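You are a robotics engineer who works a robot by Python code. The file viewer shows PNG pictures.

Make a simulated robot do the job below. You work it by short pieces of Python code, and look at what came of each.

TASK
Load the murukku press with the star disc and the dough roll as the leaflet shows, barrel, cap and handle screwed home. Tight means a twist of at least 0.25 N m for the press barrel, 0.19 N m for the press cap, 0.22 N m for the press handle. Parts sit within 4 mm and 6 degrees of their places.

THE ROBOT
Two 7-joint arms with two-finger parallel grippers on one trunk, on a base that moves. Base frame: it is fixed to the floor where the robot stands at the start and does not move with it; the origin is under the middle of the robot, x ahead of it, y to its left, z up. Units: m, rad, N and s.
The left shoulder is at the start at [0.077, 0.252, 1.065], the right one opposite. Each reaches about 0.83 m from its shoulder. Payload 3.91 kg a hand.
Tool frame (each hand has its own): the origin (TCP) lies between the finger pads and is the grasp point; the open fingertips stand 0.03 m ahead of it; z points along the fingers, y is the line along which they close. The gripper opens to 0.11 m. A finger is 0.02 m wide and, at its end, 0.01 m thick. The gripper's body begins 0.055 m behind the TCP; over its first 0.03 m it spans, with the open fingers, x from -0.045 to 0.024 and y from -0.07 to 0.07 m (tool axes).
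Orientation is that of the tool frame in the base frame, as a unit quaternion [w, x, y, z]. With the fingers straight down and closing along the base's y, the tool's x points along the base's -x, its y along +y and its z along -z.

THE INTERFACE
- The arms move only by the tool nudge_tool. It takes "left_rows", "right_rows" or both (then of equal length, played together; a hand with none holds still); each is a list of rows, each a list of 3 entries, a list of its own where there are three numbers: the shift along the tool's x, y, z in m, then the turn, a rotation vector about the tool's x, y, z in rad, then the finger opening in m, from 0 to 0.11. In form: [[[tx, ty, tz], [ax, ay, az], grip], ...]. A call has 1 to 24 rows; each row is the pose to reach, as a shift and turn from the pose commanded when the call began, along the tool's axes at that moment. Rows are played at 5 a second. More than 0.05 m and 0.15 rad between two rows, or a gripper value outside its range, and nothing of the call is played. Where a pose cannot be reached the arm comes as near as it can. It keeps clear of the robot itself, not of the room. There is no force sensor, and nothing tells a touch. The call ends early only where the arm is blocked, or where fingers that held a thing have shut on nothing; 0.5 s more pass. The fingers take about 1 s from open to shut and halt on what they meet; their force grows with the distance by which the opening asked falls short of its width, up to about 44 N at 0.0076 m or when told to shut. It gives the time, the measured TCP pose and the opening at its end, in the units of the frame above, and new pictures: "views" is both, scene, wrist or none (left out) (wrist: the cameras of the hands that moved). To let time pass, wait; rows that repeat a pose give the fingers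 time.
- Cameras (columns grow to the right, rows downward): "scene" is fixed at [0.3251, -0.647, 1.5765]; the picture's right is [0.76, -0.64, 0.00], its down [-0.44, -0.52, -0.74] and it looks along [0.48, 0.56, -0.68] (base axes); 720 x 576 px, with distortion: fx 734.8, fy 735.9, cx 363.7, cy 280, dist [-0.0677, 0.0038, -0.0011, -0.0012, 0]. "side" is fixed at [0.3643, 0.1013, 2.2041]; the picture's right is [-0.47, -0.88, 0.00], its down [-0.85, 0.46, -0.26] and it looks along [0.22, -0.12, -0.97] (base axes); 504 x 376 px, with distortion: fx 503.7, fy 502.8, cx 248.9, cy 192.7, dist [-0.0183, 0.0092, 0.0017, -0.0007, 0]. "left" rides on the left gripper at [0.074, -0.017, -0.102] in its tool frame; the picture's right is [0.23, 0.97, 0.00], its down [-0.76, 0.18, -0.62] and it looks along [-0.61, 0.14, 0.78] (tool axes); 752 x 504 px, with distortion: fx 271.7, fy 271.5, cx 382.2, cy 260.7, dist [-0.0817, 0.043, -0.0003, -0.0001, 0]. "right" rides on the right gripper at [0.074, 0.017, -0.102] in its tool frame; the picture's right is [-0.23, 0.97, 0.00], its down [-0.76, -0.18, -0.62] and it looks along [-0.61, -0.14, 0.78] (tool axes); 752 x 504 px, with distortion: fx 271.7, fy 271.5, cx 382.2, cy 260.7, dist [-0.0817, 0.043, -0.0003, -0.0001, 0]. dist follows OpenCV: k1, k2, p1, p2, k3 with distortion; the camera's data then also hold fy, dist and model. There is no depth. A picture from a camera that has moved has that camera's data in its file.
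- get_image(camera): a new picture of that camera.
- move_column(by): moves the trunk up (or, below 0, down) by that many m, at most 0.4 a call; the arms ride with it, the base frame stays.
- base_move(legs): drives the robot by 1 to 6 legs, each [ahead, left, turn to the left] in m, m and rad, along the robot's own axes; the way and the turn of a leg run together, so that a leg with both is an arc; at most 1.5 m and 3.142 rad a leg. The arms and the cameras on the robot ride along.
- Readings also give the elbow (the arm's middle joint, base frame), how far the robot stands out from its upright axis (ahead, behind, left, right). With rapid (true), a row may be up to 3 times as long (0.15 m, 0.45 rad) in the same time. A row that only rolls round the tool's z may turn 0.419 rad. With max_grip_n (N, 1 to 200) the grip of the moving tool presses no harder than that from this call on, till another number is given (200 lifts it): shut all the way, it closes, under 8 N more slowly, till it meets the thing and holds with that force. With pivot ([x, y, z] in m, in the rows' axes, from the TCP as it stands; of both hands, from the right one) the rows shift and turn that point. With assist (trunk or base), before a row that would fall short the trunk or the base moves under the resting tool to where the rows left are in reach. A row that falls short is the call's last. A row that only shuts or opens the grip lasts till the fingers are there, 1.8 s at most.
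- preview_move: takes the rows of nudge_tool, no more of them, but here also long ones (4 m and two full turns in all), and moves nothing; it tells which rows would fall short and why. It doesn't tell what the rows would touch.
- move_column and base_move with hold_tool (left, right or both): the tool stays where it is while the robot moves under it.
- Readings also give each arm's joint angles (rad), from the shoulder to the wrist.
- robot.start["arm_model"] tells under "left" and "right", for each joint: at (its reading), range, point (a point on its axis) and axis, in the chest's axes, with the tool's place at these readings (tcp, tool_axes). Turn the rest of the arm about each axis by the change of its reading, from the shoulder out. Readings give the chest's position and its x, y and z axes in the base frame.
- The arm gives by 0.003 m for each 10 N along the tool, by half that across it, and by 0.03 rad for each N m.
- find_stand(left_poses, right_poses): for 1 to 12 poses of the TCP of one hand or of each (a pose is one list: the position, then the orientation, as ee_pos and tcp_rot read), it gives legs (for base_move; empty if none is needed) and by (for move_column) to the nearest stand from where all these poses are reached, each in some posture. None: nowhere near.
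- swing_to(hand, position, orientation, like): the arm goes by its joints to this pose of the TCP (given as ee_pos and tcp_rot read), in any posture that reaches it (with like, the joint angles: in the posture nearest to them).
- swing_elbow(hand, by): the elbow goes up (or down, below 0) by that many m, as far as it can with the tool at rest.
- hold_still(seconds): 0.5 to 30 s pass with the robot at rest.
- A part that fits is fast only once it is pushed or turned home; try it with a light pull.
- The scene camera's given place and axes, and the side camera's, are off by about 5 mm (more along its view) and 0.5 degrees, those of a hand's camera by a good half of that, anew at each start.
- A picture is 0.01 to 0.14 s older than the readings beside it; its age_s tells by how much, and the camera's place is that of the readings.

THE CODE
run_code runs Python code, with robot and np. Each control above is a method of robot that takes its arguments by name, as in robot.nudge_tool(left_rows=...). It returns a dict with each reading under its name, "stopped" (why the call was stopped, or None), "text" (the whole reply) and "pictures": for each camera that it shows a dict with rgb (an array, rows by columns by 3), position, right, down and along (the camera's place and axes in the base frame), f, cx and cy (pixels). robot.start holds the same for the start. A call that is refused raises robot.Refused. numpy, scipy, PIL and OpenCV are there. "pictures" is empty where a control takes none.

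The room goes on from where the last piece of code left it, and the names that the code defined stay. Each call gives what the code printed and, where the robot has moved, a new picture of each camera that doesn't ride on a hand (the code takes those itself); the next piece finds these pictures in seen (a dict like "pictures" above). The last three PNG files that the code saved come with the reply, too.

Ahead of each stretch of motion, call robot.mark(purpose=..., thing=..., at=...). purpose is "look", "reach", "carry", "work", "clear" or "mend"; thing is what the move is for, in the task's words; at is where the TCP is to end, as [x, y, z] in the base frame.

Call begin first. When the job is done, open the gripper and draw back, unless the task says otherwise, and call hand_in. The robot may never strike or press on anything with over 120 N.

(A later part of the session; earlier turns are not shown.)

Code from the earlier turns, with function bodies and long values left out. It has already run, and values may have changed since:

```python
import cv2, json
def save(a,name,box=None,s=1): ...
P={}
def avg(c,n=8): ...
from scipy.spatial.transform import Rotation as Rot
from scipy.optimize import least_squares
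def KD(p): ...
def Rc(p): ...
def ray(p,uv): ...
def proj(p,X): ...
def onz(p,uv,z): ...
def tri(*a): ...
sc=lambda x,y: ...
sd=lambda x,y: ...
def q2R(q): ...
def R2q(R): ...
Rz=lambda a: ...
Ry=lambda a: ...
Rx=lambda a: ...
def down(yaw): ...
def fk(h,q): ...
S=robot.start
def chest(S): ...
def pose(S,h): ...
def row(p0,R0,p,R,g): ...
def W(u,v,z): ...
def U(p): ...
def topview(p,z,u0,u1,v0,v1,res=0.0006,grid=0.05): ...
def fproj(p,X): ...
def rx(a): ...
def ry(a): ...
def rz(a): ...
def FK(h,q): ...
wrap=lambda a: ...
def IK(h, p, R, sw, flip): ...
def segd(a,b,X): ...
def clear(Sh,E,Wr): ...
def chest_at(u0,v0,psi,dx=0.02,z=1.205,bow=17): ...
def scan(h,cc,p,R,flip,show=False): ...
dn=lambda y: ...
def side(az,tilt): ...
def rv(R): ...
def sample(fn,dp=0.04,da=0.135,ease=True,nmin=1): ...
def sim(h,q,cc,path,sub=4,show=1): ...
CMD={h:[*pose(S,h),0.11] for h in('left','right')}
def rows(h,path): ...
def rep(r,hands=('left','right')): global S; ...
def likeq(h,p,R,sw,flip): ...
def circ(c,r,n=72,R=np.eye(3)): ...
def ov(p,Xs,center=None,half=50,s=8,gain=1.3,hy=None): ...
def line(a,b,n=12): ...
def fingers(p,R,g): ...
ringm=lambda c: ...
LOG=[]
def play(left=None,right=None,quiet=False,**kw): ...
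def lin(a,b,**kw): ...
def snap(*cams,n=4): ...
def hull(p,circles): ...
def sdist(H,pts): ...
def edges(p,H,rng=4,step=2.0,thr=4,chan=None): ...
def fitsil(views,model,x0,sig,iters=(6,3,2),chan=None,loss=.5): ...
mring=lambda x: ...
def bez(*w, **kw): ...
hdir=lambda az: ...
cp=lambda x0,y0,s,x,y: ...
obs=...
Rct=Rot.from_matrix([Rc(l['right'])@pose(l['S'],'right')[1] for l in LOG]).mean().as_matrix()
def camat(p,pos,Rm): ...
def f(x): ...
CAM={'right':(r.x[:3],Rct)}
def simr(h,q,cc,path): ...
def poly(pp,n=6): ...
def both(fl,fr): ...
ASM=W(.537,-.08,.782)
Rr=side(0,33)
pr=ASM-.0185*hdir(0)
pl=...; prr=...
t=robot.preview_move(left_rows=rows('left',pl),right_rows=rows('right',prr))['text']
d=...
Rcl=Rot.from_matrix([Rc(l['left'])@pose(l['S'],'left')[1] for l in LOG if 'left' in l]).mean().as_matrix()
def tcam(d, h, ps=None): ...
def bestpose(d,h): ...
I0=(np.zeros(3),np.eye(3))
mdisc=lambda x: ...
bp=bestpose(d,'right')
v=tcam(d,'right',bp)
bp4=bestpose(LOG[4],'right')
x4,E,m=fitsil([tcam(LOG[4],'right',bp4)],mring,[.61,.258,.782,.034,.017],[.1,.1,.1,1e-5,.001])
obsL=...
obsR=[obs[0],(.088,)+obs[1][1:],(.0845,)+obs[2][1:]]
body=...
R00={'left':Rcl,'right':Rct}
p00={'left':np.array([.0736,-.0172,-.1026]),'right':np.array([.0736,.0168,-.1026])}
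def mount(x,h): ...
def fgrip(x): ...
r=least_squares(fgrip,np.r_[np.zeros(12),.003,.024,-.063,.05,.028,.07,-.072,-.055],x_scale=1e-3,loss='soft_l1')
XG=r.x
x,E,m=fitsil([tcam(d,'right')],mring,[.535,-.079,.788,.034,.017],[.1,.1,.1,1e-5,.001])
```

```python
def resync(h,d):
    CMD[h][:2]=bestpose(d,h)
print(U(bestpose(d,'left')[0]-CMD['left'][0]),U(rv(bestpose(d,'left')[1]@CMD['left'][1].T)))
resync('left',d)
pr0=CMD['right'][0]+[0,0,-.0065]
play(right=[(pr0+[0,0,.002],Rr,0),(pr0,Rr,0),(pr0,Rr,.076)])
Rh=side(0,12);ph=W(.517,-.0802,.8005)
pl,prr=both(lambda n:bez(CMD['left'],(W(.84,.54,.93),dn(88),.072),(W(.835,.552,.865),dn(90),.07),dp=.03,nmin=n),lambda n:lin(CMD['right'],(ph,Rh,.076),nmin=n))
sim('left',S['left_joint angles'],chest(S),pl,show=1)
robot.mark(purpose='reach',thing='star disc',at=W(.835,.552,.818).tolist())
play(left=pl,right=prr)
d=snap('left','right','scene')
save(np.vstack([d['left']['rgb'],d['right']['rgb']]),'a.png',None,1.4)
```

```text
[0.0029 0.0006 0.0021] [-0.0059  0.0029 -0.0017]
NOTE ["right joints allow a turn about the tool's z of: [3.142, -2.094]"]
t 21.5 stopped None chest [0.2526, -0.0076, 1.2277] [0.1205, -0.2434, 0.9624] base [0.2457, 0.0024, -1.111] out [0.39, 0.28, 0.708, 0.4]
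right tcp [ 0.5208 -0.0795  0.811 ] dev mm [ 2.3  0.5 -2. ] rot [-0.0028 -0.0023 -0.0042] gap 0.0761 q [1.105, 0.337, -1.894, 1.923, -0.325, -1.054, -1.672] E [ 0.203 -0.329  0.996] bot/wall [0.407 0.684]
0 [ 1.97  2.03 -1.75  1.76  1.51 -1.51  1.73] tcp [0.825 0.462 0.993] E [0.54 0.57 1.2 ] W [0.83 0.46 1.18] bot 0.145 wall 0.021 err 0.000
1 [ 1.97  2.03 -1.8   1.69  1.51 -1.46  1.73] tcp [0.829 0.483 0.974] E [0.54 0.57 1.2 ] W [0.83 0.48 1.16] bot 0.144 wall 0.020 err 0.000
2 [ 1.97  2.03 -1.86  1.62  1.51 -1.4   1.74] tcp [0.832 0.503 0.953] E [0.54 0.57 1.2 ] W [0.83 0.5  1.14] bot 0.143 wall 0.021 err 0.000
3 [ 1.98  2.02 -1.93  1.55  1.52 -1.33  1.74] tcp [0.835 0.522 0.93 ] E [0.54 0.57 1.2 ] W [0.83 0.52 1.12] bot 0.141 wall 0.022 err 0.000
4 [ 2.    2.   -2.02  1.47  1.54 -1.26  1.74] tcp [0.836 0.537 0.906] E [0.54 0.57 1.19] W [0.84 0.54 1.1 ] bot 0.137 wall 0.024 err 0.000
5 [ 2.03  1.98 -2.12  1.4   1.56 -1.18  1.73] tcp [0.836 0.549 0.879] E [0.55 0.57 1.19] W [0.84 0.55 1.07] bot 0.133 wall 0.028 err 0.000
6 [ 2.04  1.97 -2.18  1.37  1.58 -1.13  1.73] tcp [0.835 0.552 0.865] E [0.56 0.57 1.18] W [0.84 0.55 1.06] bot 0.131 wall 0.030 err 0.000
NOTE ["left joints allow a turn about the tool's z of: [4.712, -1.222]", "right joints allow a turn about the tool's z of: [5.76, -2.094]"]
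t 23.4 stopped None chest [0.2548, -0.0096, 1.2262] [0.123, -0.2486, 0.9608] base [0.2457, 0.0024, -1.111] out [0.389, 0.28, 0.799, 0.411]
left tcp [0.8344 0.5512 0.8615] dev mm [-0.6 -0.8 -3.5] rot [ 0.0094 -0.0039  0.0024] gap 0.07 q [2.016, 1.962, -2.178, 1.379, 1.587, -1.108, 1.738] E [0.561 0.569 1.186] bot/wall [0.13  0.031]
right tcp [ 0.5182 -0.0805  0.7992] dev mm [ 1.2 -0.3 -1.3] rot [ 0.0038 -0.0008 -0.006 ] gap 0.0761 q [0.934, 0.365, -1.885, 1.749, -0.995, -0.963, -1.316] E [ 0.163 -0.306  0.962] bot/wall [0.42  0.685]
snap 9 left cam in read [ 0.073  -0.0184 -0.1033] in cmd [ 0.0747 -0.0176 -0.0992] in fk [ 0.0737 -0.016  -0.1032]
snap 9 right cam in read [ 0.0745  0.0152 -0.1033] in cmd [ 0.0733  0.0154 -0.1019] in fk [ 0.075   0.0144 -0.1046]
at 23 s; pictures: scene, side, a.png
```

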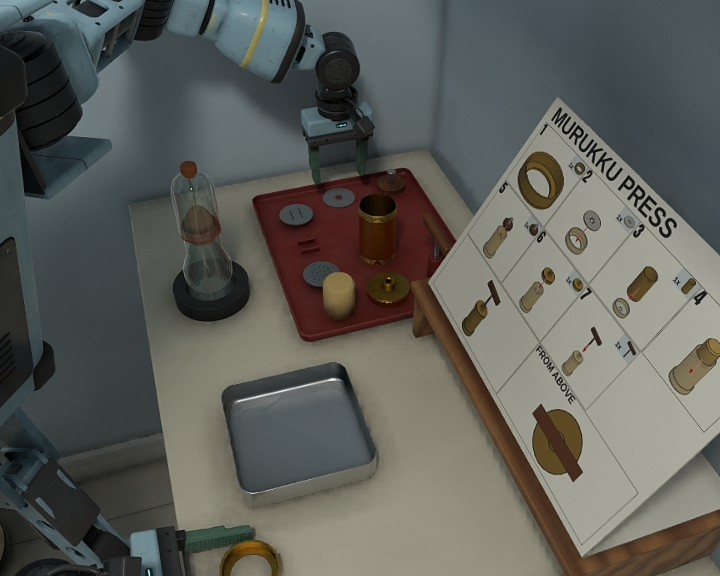

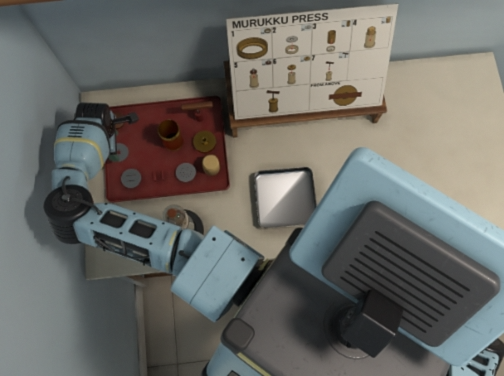

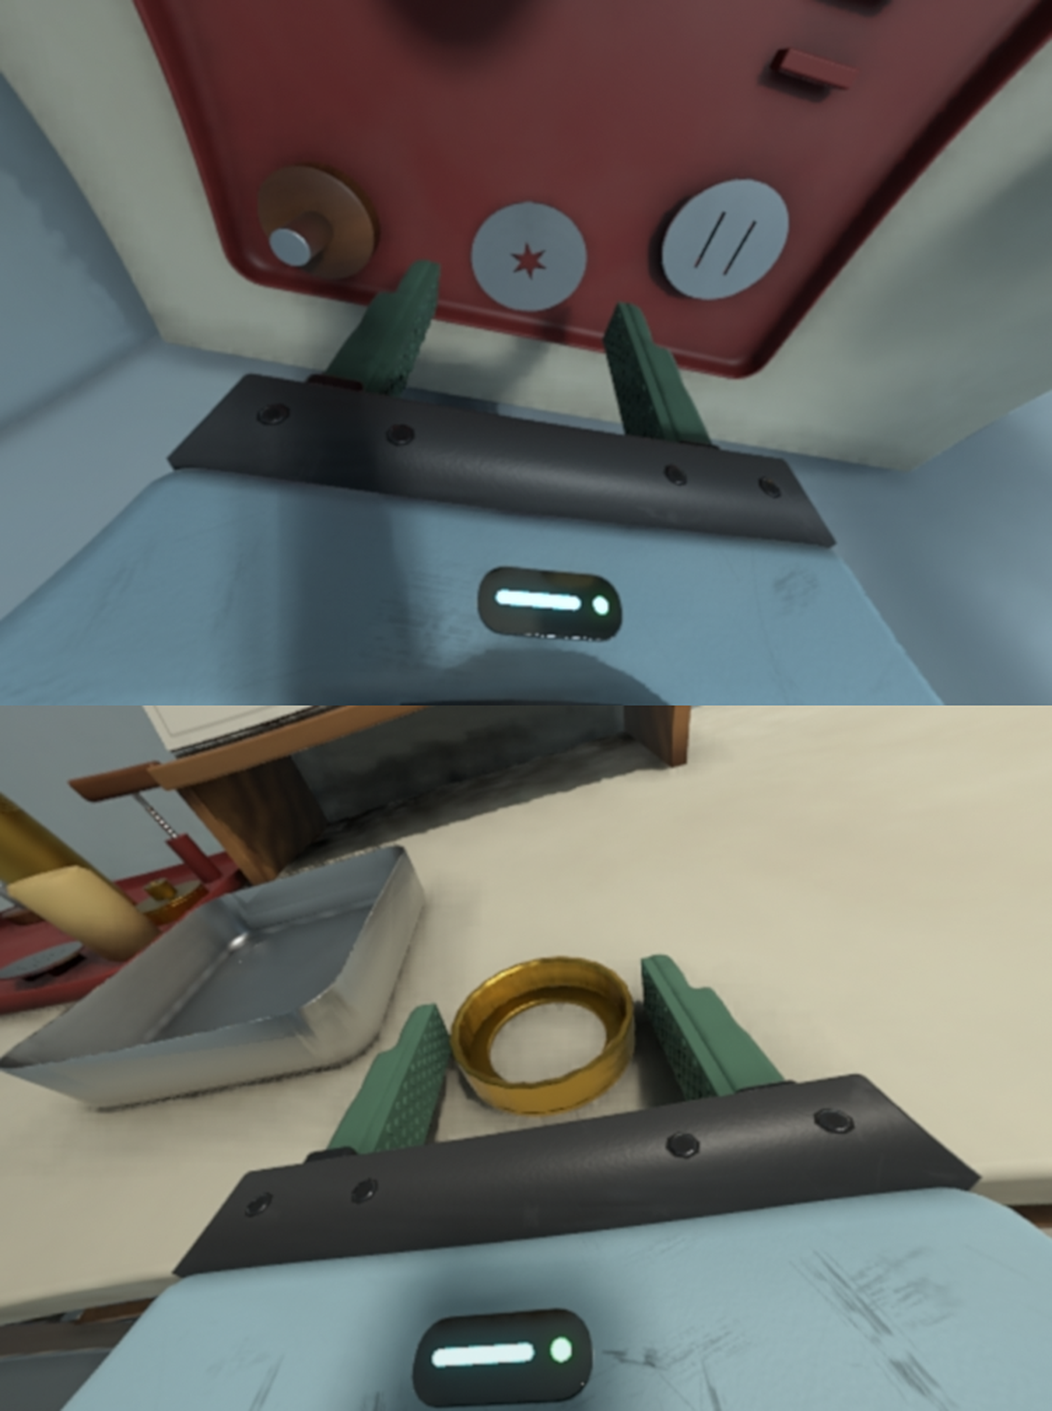

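```python
bv=lambda i,h='left':tcam(LOG[i],h,bestpose(LOG[i],h))
print(*fitsil([bv(8),bv(9)],mdisc,[.835,.553,.7895,.029],[.1,.1,.1,.01])[::2])
print(*fitsil([bv(8),bv(9)],mdisc,[.750,.518,.797,.029],[.1,.1,.1,.01])[::2])
for rr in(.029,.0293,.0296):
    x,E,m=fitsil([bv(9)],mdisc,[.835,.553,.7895,rr],[.1,.1,.1,1e-5]);print(x,m)
xs_=x
print(U(bestpose(d,'left')[0]),U(rv(bestpose(d,'left')[1]@dn(90).T)))
# piston
mcyl=mring
xp,E,m=fitsil([bv(8),bv(9)],mdisc,[.937,.556,.822,.007],[.1,.1,.1,.01],iters=(8,4,2));print('knob',xp,m)
xq,E,m=fitsil([bv(9)],mcyl,[xp[0],xp[1],.787,.026,.01],[.1,.1,1e-5,.01,.005],iters=(5,3,2));print('piston',xq,m)
save(ov(bv(9),mdisc(xs_)+mdisc(xp)+mcyl(xq)+[fingers(*bestpose(d,'left'),.0752)],(330,190),160,5,hy=80,gain=1.7),'a.png')
x,E,m=fitsil([bv(9,'right')],mring,[.537,-.08,.781,.034,.0172],[.1,.1,.1,1e-5,.001]);print(x,m,U(bestpose(d,'right')[0]))
save(ov(bv(9,'right'),mring(x)+[fingers(*bestpose(d,'right'),.081)],None,130,5,hy=80),'b.png')
save(ov(d['scene'],[fingers(*bestpose(d,'left'),.075)]+mdisc(xs_),None,50,9,gain=1.7),'c.png')
```

```text
[0.8356 0.5523 0.7869 0.0295] 0.10881094983739104
[0.7478 0.5172 0.7971 0.0295] 0.10723610611944423
[0.8359 0.5508 0.7901 0.029 ] 0.09900456017662407
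[0.8358 0.5516 0.7882 0.0293] 0.09879343504053395
[0.8356 0.5524 0.7863 0.0296] 0.09814498729666354
[0.8357 0.5513 0.8616] [ 0.0066 -0.0045  0.0029]
knob [0.9334 0.55   0.8277 0.0078] 0.10676603482428249
piston [0.9367 0.553  0.787  0.0259 0.0112] 0.20195825629383535
[ 0.5366 -0.08    0.7831  0.034   0.0153] 0.3655817564240209 [ 0.5184 -0.0802  0.7993]
at 23 s; pictures: a.png, b.png, c.png
```

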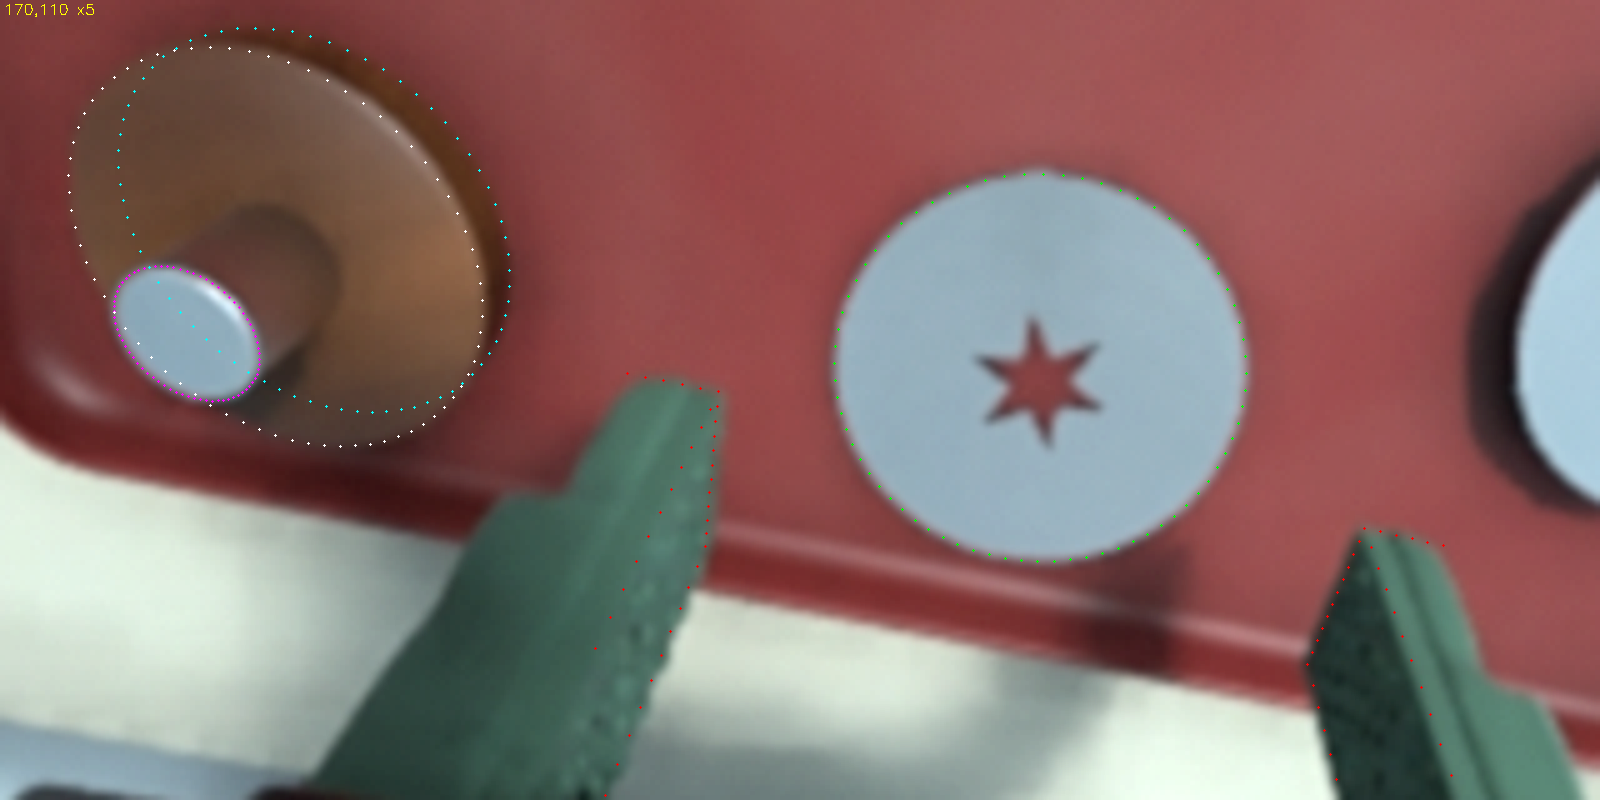

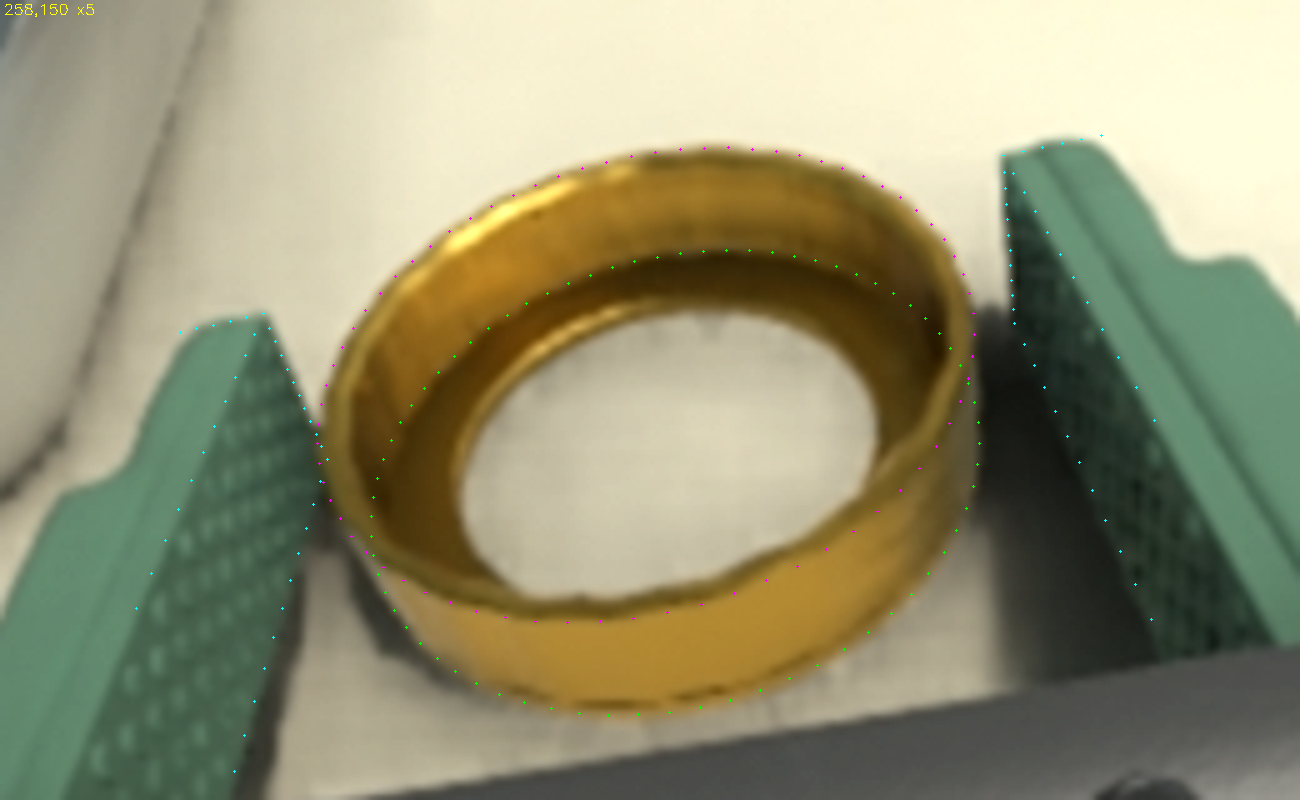

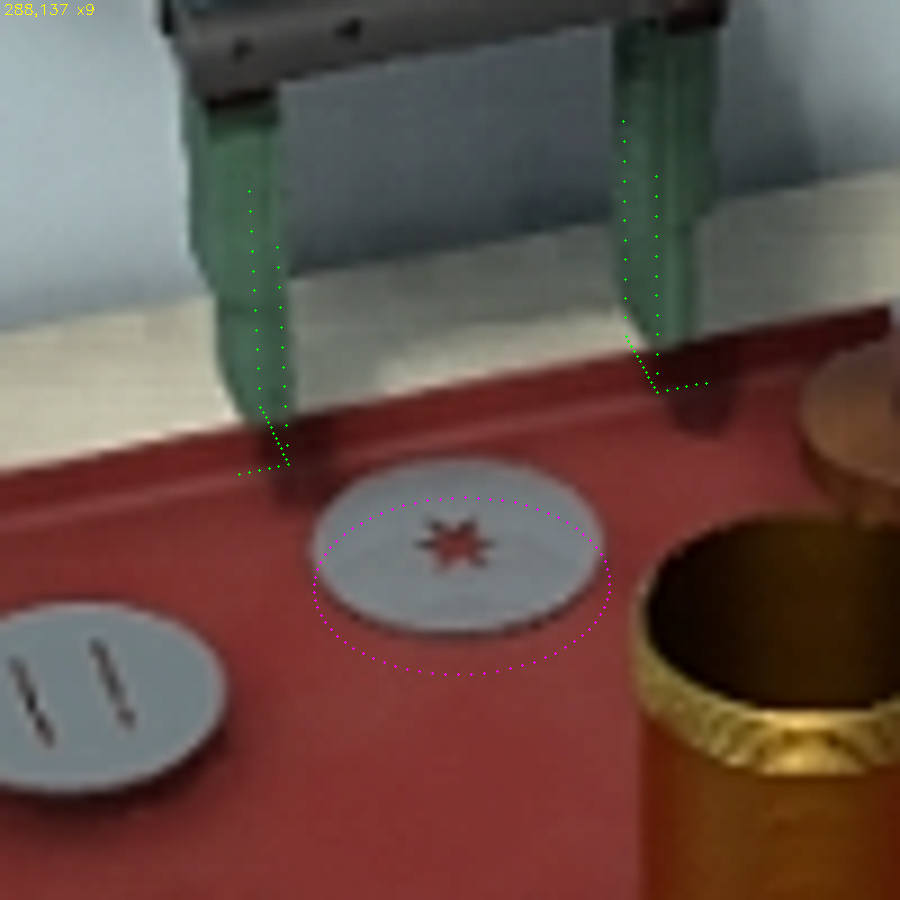

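```python
def reldisc(d,r,guess):
    # circle normal to tool z, in tool frame
    v=tcam(d,'left',I0);x,E,m=fitsil([v],lambda x:[circ(x[:3],x[3])],[*guess,r],[.1,.1,.1,1e-5],iters=(8,4,2));return x,m
resync('left',d);p=W(.8357,.552,.816)
play(left=lin(CMD['left'],(p+[0,0,.005],dn(90),.068),dp=.018)+[(p+[0,0,.002],dn(90),.068),(p,dn(90),.068)])
d=snap('left','scene');x,m=reldisc(d,.0295,[0,0,.029]);print(x,m,U(bestpose(d,'left')[0]),U(rv(bestpose(d,'left')[1]@dn(90).T)))
save(ov(tcam(d,'left',I0),[circ(x[:3],x[3]),fingers(*I0,.073)],(378,225),110,7,hy=65,gain=1.7),'a.png')
save(ov(d['scene'],[],(339,190),40,11,gain=1.7),'c.png')
```

```text
NOTE ["left joints allow a turn about the tool's z of: [4.712, -1.222]"]
t 24.9 stopped None chest [0.2531, -0.0069, 1.2292] [0.1192, -0.2407, 0.9633] base [0.2457, 0.0024, -1.111] out [0.389, 0.28, 0.798, 0.41]
left tcp [0.8334 0.5519 0.8184] dev mm [-2.3 -0.1  2.4] rot [0.0011 0.0017 0.0024] gap 0.07 q [2.126, 1.895, -2.435, 1.283, 1.658, -0.977, 1.703] E [0.578 0.554 1.179] bot/wall [0.121 0.04 ]
snap 10 left cam in read [ 0.0741 -0.0175 -0.1006] in cmd [ 0.0743 -0.0156 -0.1029] in fk [ 0.074  -0.0177 -0.1016]
[-0.0011 -0.002   0.0301  0.0295] 0.09557030785180132 [0.8336 0.5515 0.8173] [-0.0003  0.0004  0.0026]
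at 25 s; pictures: scene, side, a.png, c.png
```

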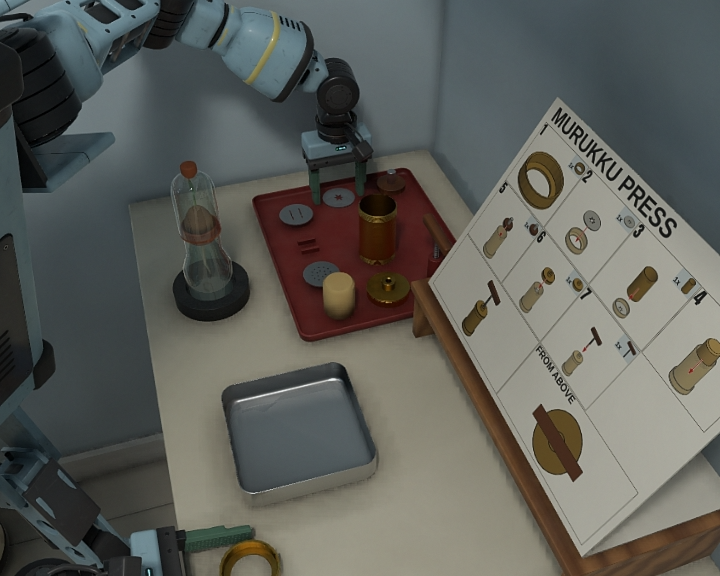

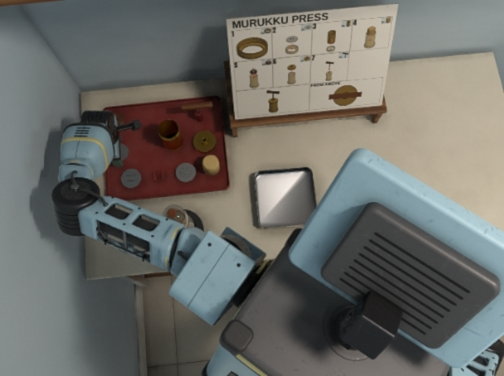

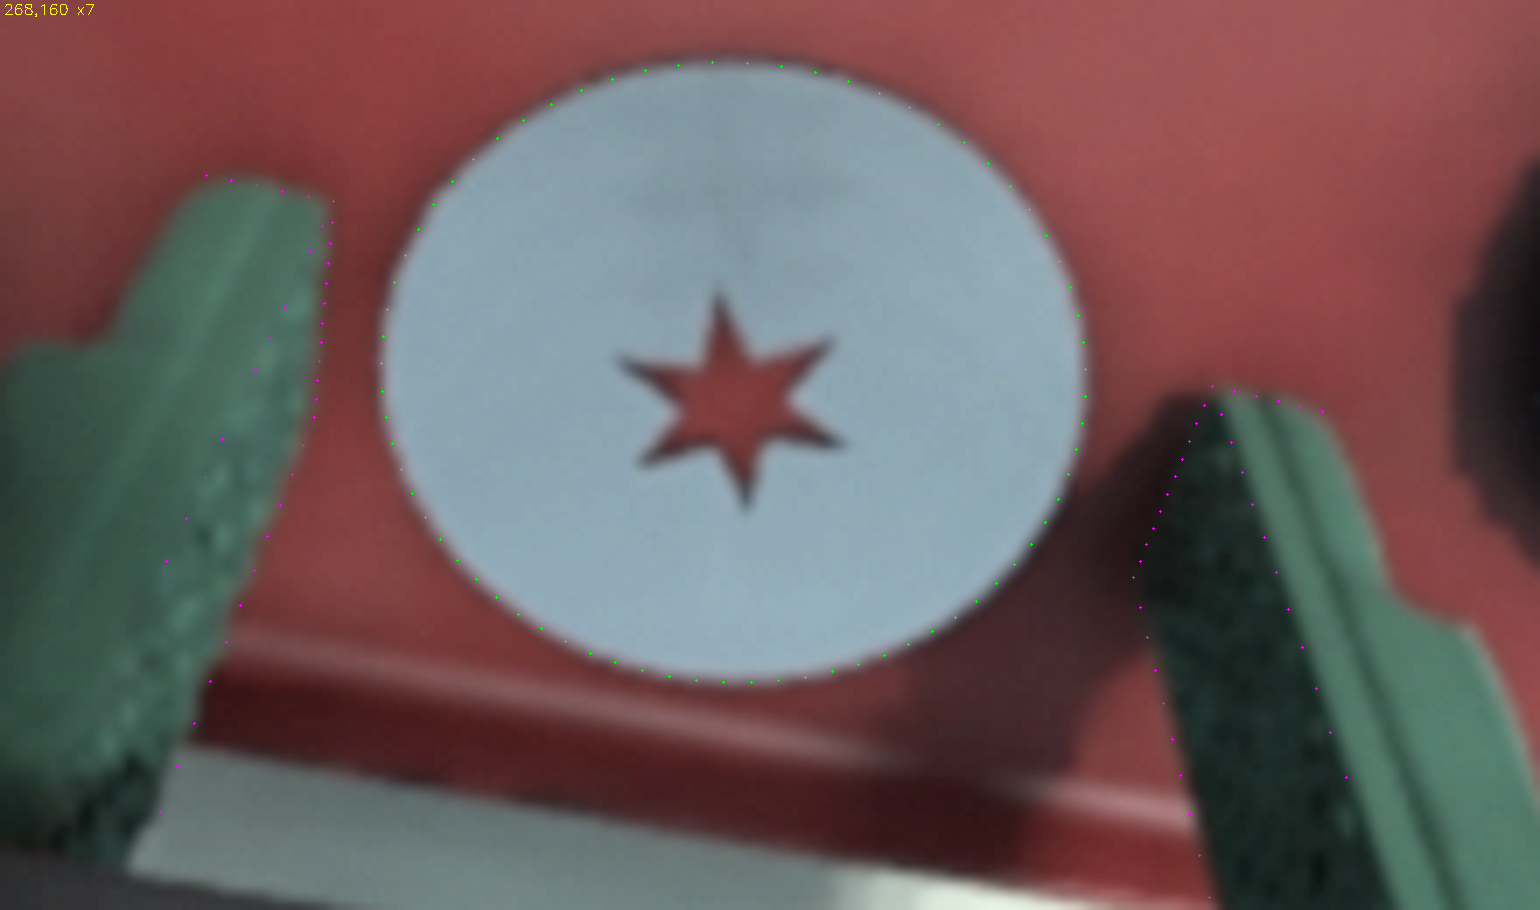

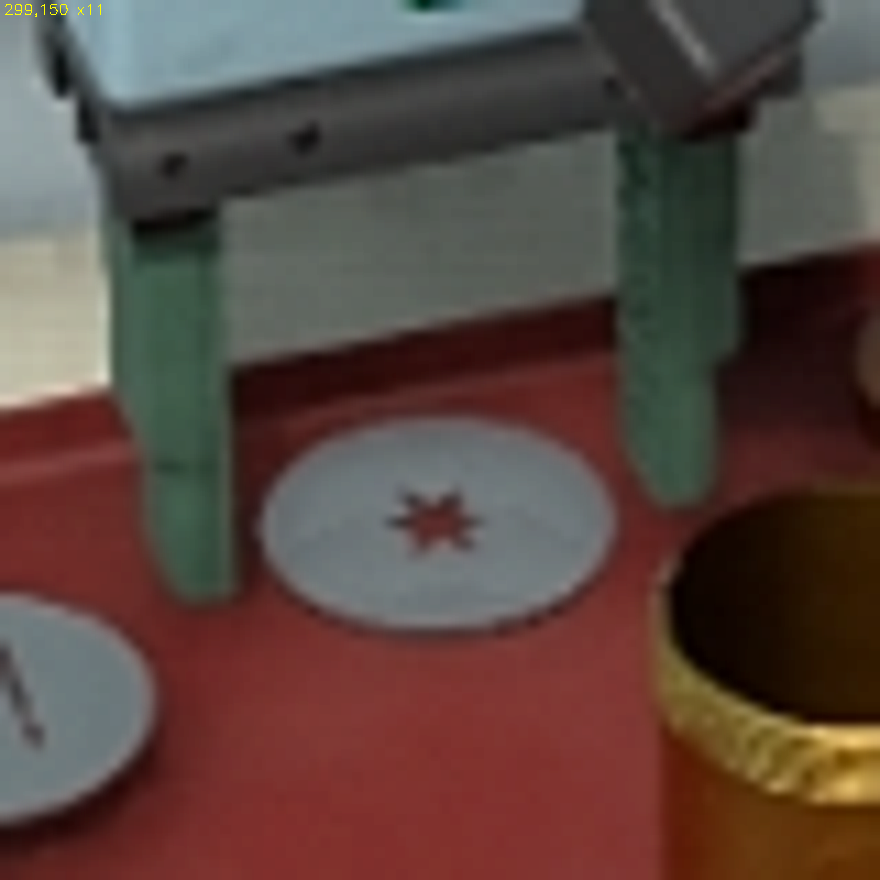

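```python
p=CMD['left'][0]+W(.0015,.0003,-.0015)
r=play(left=[(p,dn(90),.068)]);rep(r,['right'])
d=snap('left','right');x,m=reldisc(d,.0295,[0,0,.029]);print(x,m,U(bestpose(d,'left')[0]),U(rv(bestpose(d,'left')[1]@dn(90).T)))
x,E,m=fitsil([tcam(d,'right')],mring,[.536,-.08,.783,.034,.0155],[.1,.1,.1,1e-5,.001]);print(x,m)
x,E,m=fitsil([tcam(LOG[9],'right')],mring,[.536,-.08,.783,.034,.0155],[.1,.1,.1,1e-5,.001]);print(x,m)
```

```text
NOTE ["left joints allow a turn about the tool's z of: [4.538, -1.222]"]
t 25.5 stopped None chest [0.2532, -0.007, 1.2292] [0.1192, -0.2407, 0.9632] base [0.2457, 0.0024, -1.111] out [0.39, 0.28, 0.799, 0.41]
left tcp [0.8362 0.5505 0.8171] dev mm [-1.  -1.8  2.6] rot [0.     0.     0.0024] gap 0.07 q [2.133, 1.888, -2.449, 1.274, 1.665, -0.97, 1.7] E [0.579 0.554 1.178] bot/wall [0.12  0.041]
t 25.5 stopped None chest [0.2532, -0.007, 1.2292] [0.1192, -0.2407, 0.9632] base [0.2457, 0.0024, -1.111] out [0.39, 0.28, 0.799, 0.41]
right tcp [ 0.5184 -0.0807  0.7992] dev mm [ 1.4 -0.5 -1.3] rot [ 0.0022 -0.0011 -0.0072] gap 0.0761 q [0.927, 0.36, -1.888, 1.735, -0.998, -0.96, -1.304] E [ 0.165 -0.306  0.967] bot/wall [0.42  0.684]
snap 11 left cam in read [ 0.0737 -0.0171 -0.1029] in cmd [ 0.0754 -0.0163 -0.1055] in fk [ 0.0748 -0.0184 -0.1042]
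snap 11 right cam in read [ 0.0746  0.0153 -0.1032] in cmd [ 0.0735  0.0154 -0.1017] in fk [ 0.0749  0.0153 -0.1036]
[-0.0016 -0.0003  0.0285  0.0295] 0.0993621306722332 [0.8359 0.5508 0.8168] [-0.0006 -0.0007  0.0024]
[ 0.5349 -0.0799  0.7846  0.034   0.0151] 0.3536088180865704
[ 0.5351 -0.0799  0.7845  0.034   0.0152] 0.30495838193635905
at 26 s; pictures: scene, side
```

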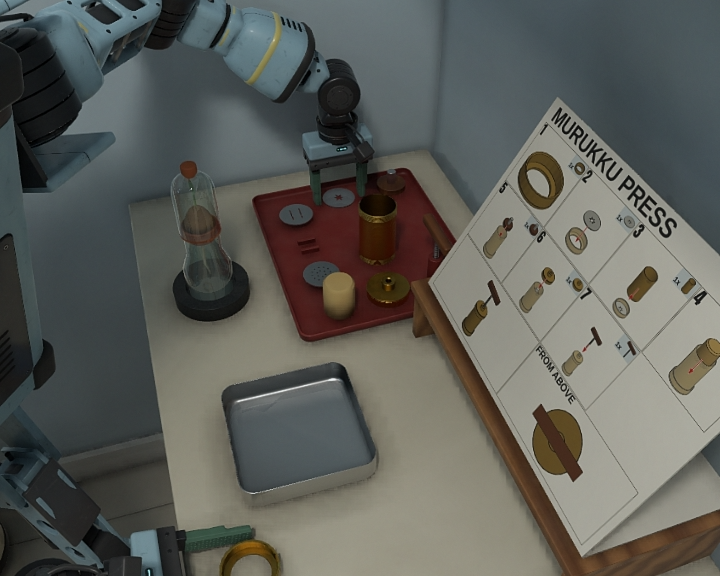

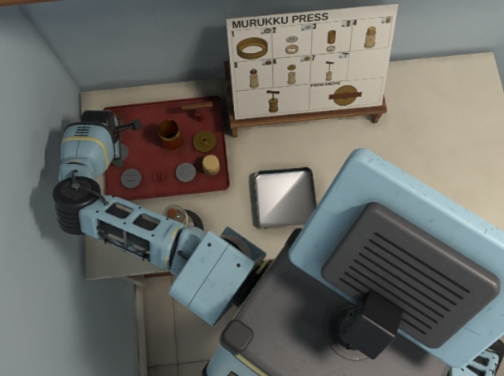

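```python
p=CMD['left'][0]+W(0,.0012,-.0015)
r=play(left=[(p,dn(90),.068)])
d=snap('left');x,m=reldisc(d,.0295,[0,0,.029]);print(x,m,U(bestpose(d,'left')[0]),U(rv(bestpose(d,'left')[1]@dn(90).T)))
```

```text
NOTE ["left joints allow a turn about the tool's z of: [4.538, -1.222]"]
t 26.0 stopped None chest [0.2532, -0.0069, 1.2292] [0.1192, -0.2407, 0.9633] base [0.2457, 0.0024, -1.111] out [0.39, 0.28, 0.8, 0.41]
left tcp [0.8355 0.5533 0.8169] dev mm [-1.7 -0.2  3.9] rot [-0.0011 -0.0017  0.0024] gap 0.07 q [2.136, 1.888, -2.456, 1.265, 1.672, -0.967, 1.691] E [0.578 0.555 1.18 ] bot/wall [0.12  0.041]
snap 12 left cam in read [ 0.0738 -0.0161 -0.1019] in cmd [ 0.0739 -0.0145 -0.1059] in fk [ 0.0748 -0.017  -0.1042]
[ 0.0008 -0.0006  0.0275  0.0295] 0.09808849788092289 [0.8348 0.5535 0.816 ] [-0.0006 -0.001   0.0038]
at 26 s; pictures: scene, side
```

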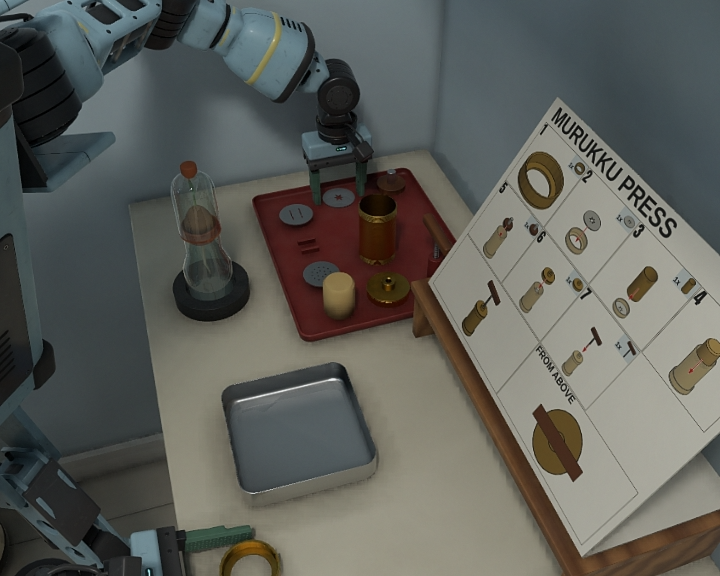

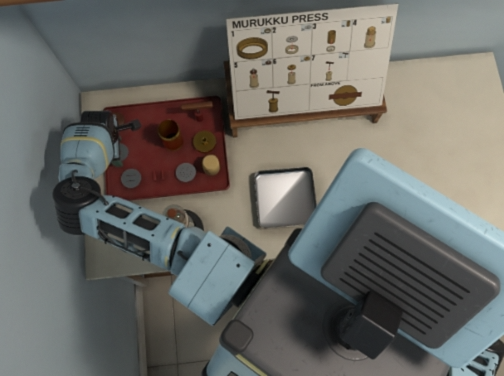

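```python
p=CMD['left'][0]+W(0,-.0003,-.0009)
r=play(left=[(p,dn(90),.068),(p,dn(90),0.04)],max_grip_n=15)
d=snap('left');x,m=reldisc(d,.0295,[0,0,.029]);print(x,m,U(bestpose(d,'left')[0]),U(rv(bestpose(d,'left')[1]@dn(90).T)))
save(ov(tcam(d,'left',I0),[circ(x[:3],x[3]),fingers(*I0,S['left_finger_gap']+.003)],(378,225),110,7,hy=65,gain=1.7),'a.png')
```

```text
NOTE ["left joints allow a turn about the tool's z of: [4.538, -1.222]"]
t 27.4 stopped None chest [0.2531, -0.007, 1.2292] [0.1192, -0.2407, 0.9633] base [0.2457, 0.0024, -1.111] out [0.39, 0.28, 0.8, 0.41]
left tcp [0.8355 0.554  0.8139] dev mm [-1.7  0.8  1.8] rot [ 0.0011  0.0017 -0.002 ] gap 0.0567 q [2.142, 1.883, -2.466, 1.26, 1.677, -0.963, 1.682] E [0.579 0.552 1.176] bot/wall [0.119 0.042]
snap 13 left cam in read [ 0.074  -0.0172 -0.1028] in cmd [ 0.0733 -0.0155 -0.1045] in fk [ 0.0736 -0.0176 -0.1027]
[ 0.0002 -0.0003  0.0264  0.0295] 0.09980281634865662 [0.8357 0.5536 0.8139] [-0.0003 -0.0002 -0.0028]
at 27 s; pictures: scene, side, a.png
```

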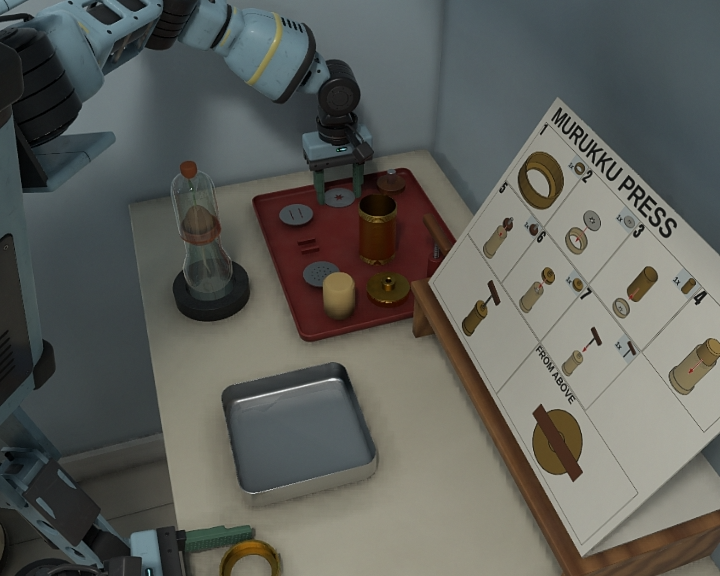

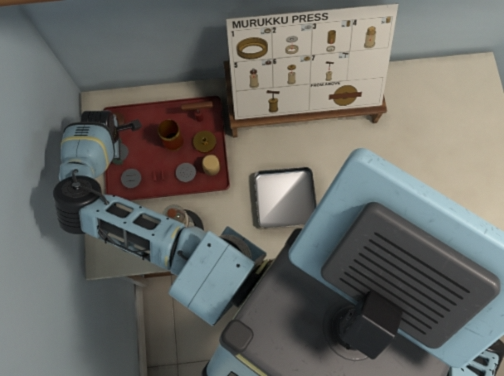

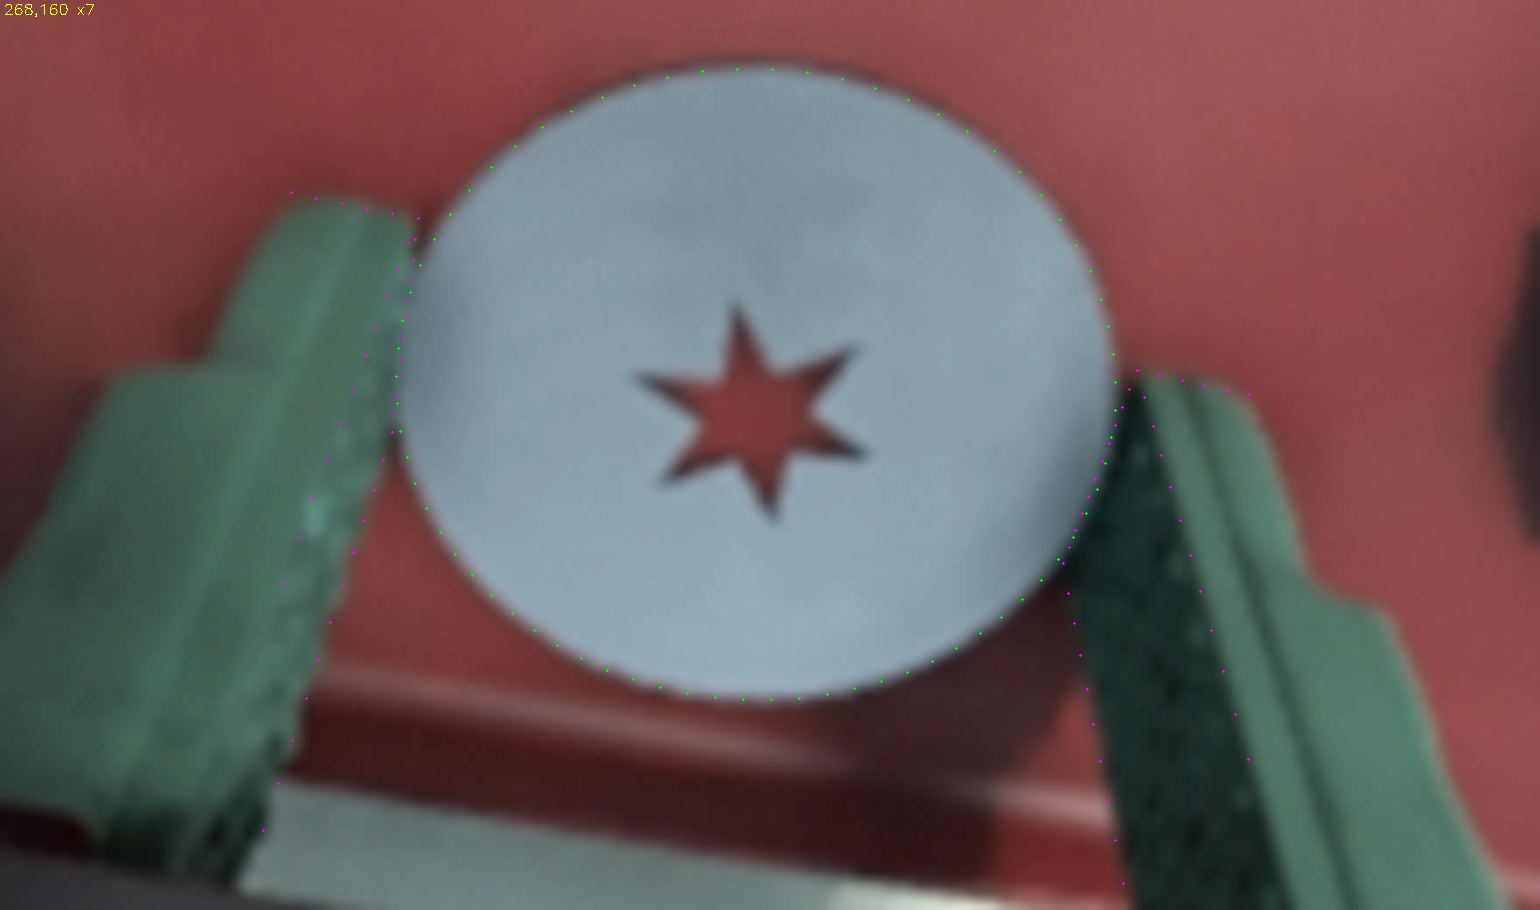

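```python
robot.mark(purpose='carry',thing='star disc',at=W(.537,-.08,.83).tolist())
p=CMD['left'][0]
r=play(left=[(p+[0,0,.004],dn(90),.04),(p+[0,0,.015],dn(90),.04)])
d=snap('left')
def relcirc(d,r,guess,h='left'):
    v=tcam(d,h,I0);mm=lambda x:[circ(x[:3],x[3],R=cv2.Rodrigues(np.array([x[4],x[5],0]))[0])]
    x,E,m=fitsil([v],mm,[*guess,r,0,0],[.1,.1,.1,1e-5,1,1],iters=(8,4,2));return x,m
print(relcirc(LOG[13],.0295,[0,0,.0265]),relcirc(d,.0295,[0,0,.0265]))
save(ov(tcam(d,'left',I0),[circ(x[:3],x[3])],(378,225),150,5,hy=85,gain=1.7),'a.png')
```

```text
NOTE ["left joints allow a turn about the tool's z of: [4.712, -1.222]"]
t 28.2 stopped None chest [0.2529, -0.0069, 1.2292] [0.119, -0.2406, 0.9633] base [0.2457, 0.0024, -1.111] out [0.39, 0.28, 0.799, 0.41]
left tcp [0.8337 0.5535 0.8311] dev mm [-3.5  0.3  4. ] rot [ 0.0011  0.0017 -0.0004] gap 0.0564 q [2.091, 1.915, -2.361, 1.306, 1.639, -1.012, 1.702] E [0.571 0.555 1.182] bot/wall [0.124 0.037]
snap 14 left cam in read [ 0.0733 -0.0185 -0.1   ] in cmd [ 0.0731 -0.0152 -0.1039] in fk [ 0.0728 -0.0191 -0.1013]
(array([ 0.0001, -0.0003,  0.0266,  0.0295,  0.0012, -0.0039]), 0.10199725565759366) (array([ 0.0003, -0.0004,  0.0264,  0.0295,  0.0005, -0.0103]), 0.10823984079002003)
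at 28 s; pictures: scene, side, a.png
```

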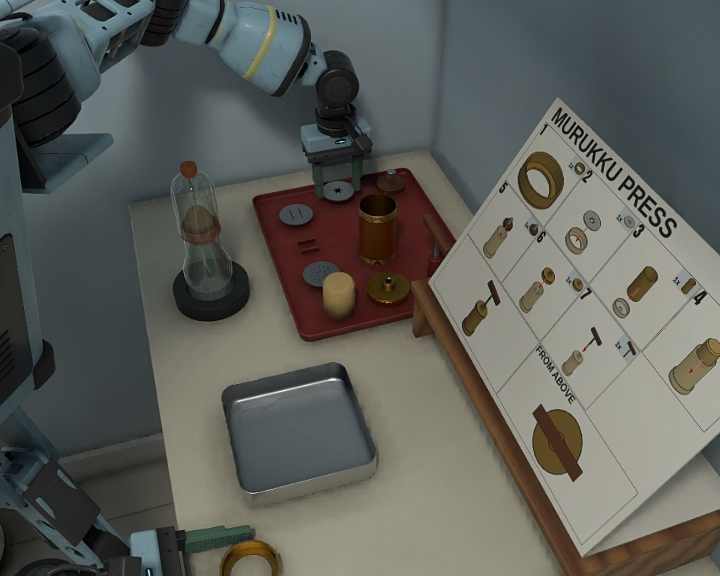

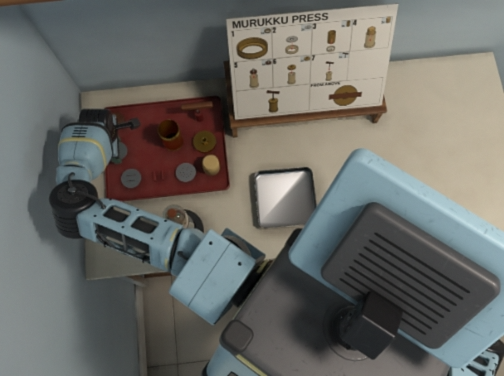

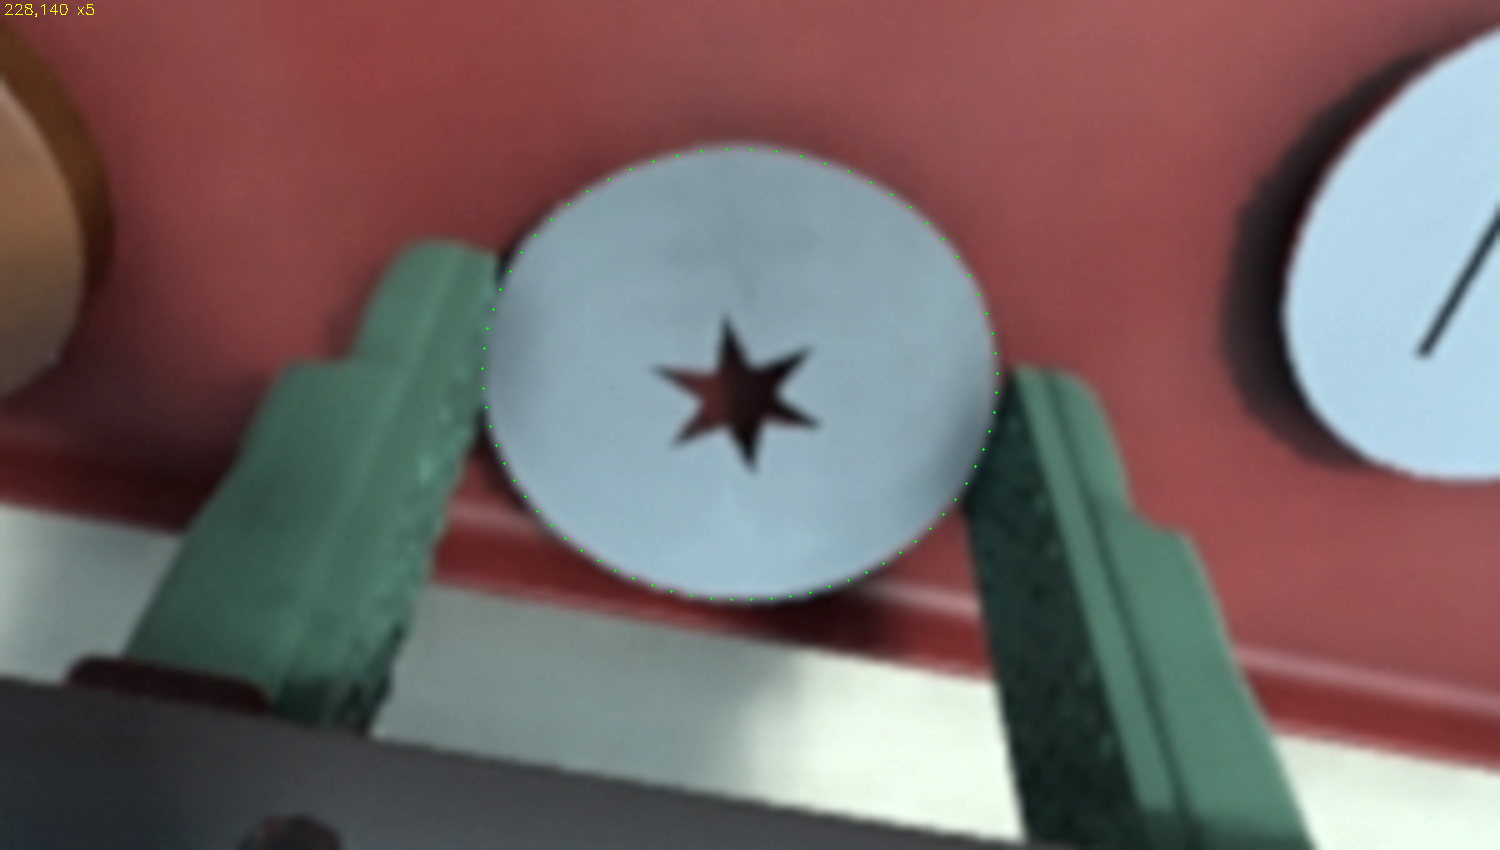

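```python
robot.mark(purpose='reach',thing='press ring',at=CMD['right'][0].tolist())
play(right=[(CMD['right'][0]+[0,0,.0004],CMD['right'][1],0)],max_grip_n=40)
robot.mark(purpose='carry',thing='star disc',at=W(.537,-.08,.83).tolist())
CMD['left'][0]=CMD['left'][0]+W(-.002,0,.0027)
def spl(h,pts,yaw0,yaw1,g0,g1,ty=(0,1),**kw):
    pts=np.array([CMD[h][0]]+[W(*p) for p in pts]);n=len(pts)-1
    from scipy.special import comb
    B=lambda t:sum(comb(n,i)*t**i*(1-t)**(n-i)*pts[i] for i in range(n+1))
    ts=np.linspace(0,1,200);X=np.array([B(t) for t in ts]);s=np.r_[0,np.cumsum(np.linalg.norm(np.diff(X,axis=0),axis=1))];s/=s[-1]
    def fn(t):
        k=np.clip((t-ty[0])/(ty[1]-ty[0]),0,1);return B(np.interp(t,s,ts)),dn(yaw0+(yaw1-yaw0)*k),g0+(g1-g0)*k
    return sample(fn,**kw)
path=spl('left',[(.84,.55,1.03),(.83,.3,1.02),(.56,-.05,1.0),(.537,-.08,.875)],90,-90,.04,.04,da=.14,dp=.045);print(len(path))
sim('left',S['left_joint angles'],chest(S),path,show=2)
t=robot.preview_move(left_rows=rows('left',path))['text'];print(t)
```

```text
NOTE ["right joints allow a turn about the tool's z of: [5.76, -2.094]"]
t 29.3 stopped None chest [0.2532, -0.007, 1.2291] [0.1192, -0.2407, 0.9632] base [0.2457, 0.0024, -1.111] out [0.387, 0.28, 0.799, 0.41]
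right tcp [ 0.5188 -0.0808  0.7996] dev mm [ 1.8 -0.6 -1.3] rot [ 0.0035  0.002  -0.0032] gap 0.0661 q [0.929, 0.361, -1.888, 1.738, -0.991, -0.96, -1.309] E [ 0.165 -0.306  0.967] bot/wall [0.42  0.685]
24
0 [ 2.06  1.94 -2.27  1.34  1.61 -1.07  1.65] tcp [0.836 0.552 0.848] E [0.56 0.56 1.18] W [0.84 0.55 1.04] bot 0.128 wall 0.033 err 0.000
2 [ 1.98  2.01 -1.99  1.52  1.52 -1.28  1.48] tcp [0.834 0.528 0.915] E [0.54 0.57 1.2 ] W [0.83 0.53 1.1 ] bot 0.140 wall 0.022 err 0.000
4 [ 1.96  2.03 -1.85  1.73  1.49 -1.41  1.4 ] tcp [0.824 0.474 0.96 ] E [0.54 0.58 1.2 ] W [0.82 0.47 1.15] bot 0.145 wall 0.020 err 0.000
6 [ 1.95  2.01 -1.79  1.93  1.49 -1.47  1.34] tcp [0.804 0.408 0.983] E [0.54 0.57 1.2 ] W [0.8  0.41 1.17] bot 0.139 wall 0.023 err 0.000
8 [ 1.95  1.94 -1.78  2.1   1.48 -1.5   1.31] tcp [0.78  0.342 0.994] E [0.57 0.56 1.21] W [0.78 0.34 1.18] bot 0.129 wall 0.032 err 0.000
10 [ 1.95  1.82 -1.79  2.24  1.48 -1.5   1.29] tcp [0.751 0.276 0.997] E [0.6  0.54 1.21] W [0.75 0.28 1.19] bot 0.124 wall 0.051 err 0.000
12 [ 1.94  1.65 -1.81  2.34  1.47 -1.47  1.29] tcp [0.72  0.211 0.994] E [0.65 0.51 1.22] W [0.72 0.21 1.18] bot 0.127 wall 0.086 err 0.000
14 [ 1.92  1.42 -1.83  2.38  1.45 -1.44  1.29] tcp [0.686 0.148 0.988] E [0.69 0.45 1.22] W [0.69 0.15 1.18] bot 0.129 wall 0.142 err 0.000
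16 [ 1.89  1.17 -1.84  2.38  1.42 -1.4   1.26] tcp [0.65  0.087 0.976] E [0.73 0.38 1.22] W [0.65 0.09 1.17] bot 0.137 wall 0.217 err 0.000
18 [ 1.84  0.91 -1.84  2.31  1.39 -1.37  1.19] tcp [0.613 0.027 0.96 ] E [0.75 0.29 1.22] W [0.61 0.03 1.15] bot 0.151 wall 0.300 err 0.000
20 [ 1.79  0.67 -1.85  2.2   1.35 -1.34  1.06] tcp [ 0.575 -0.028  0.935] E [0.75 0.21 1.2 ] W [ 0.57 -0.03  1.12] bot 0.166 wall 0.317 err 0.000
22 [ 1.72  0.47 -1.9   2.04  1.29 -1.29  0.86] tcp [ 0.542 -0.074  0.891] E [0.73 0.15 1.17] W [ 0.54 -0.07  1.08] bot 0.175 wall 0.317 err 0.000
23 [ 1.69  0.43 -1.92  2.    1.26 -1.27  0.8 ] tcp [ 0.537 -0.08   0.875] E [0.73 0.14 1.17] W [ 0.54 -0.08  1.06] bot 0.175 wall 0.317 err 0.000
every row is in reach
at 29 s; pictures: scene, side
```

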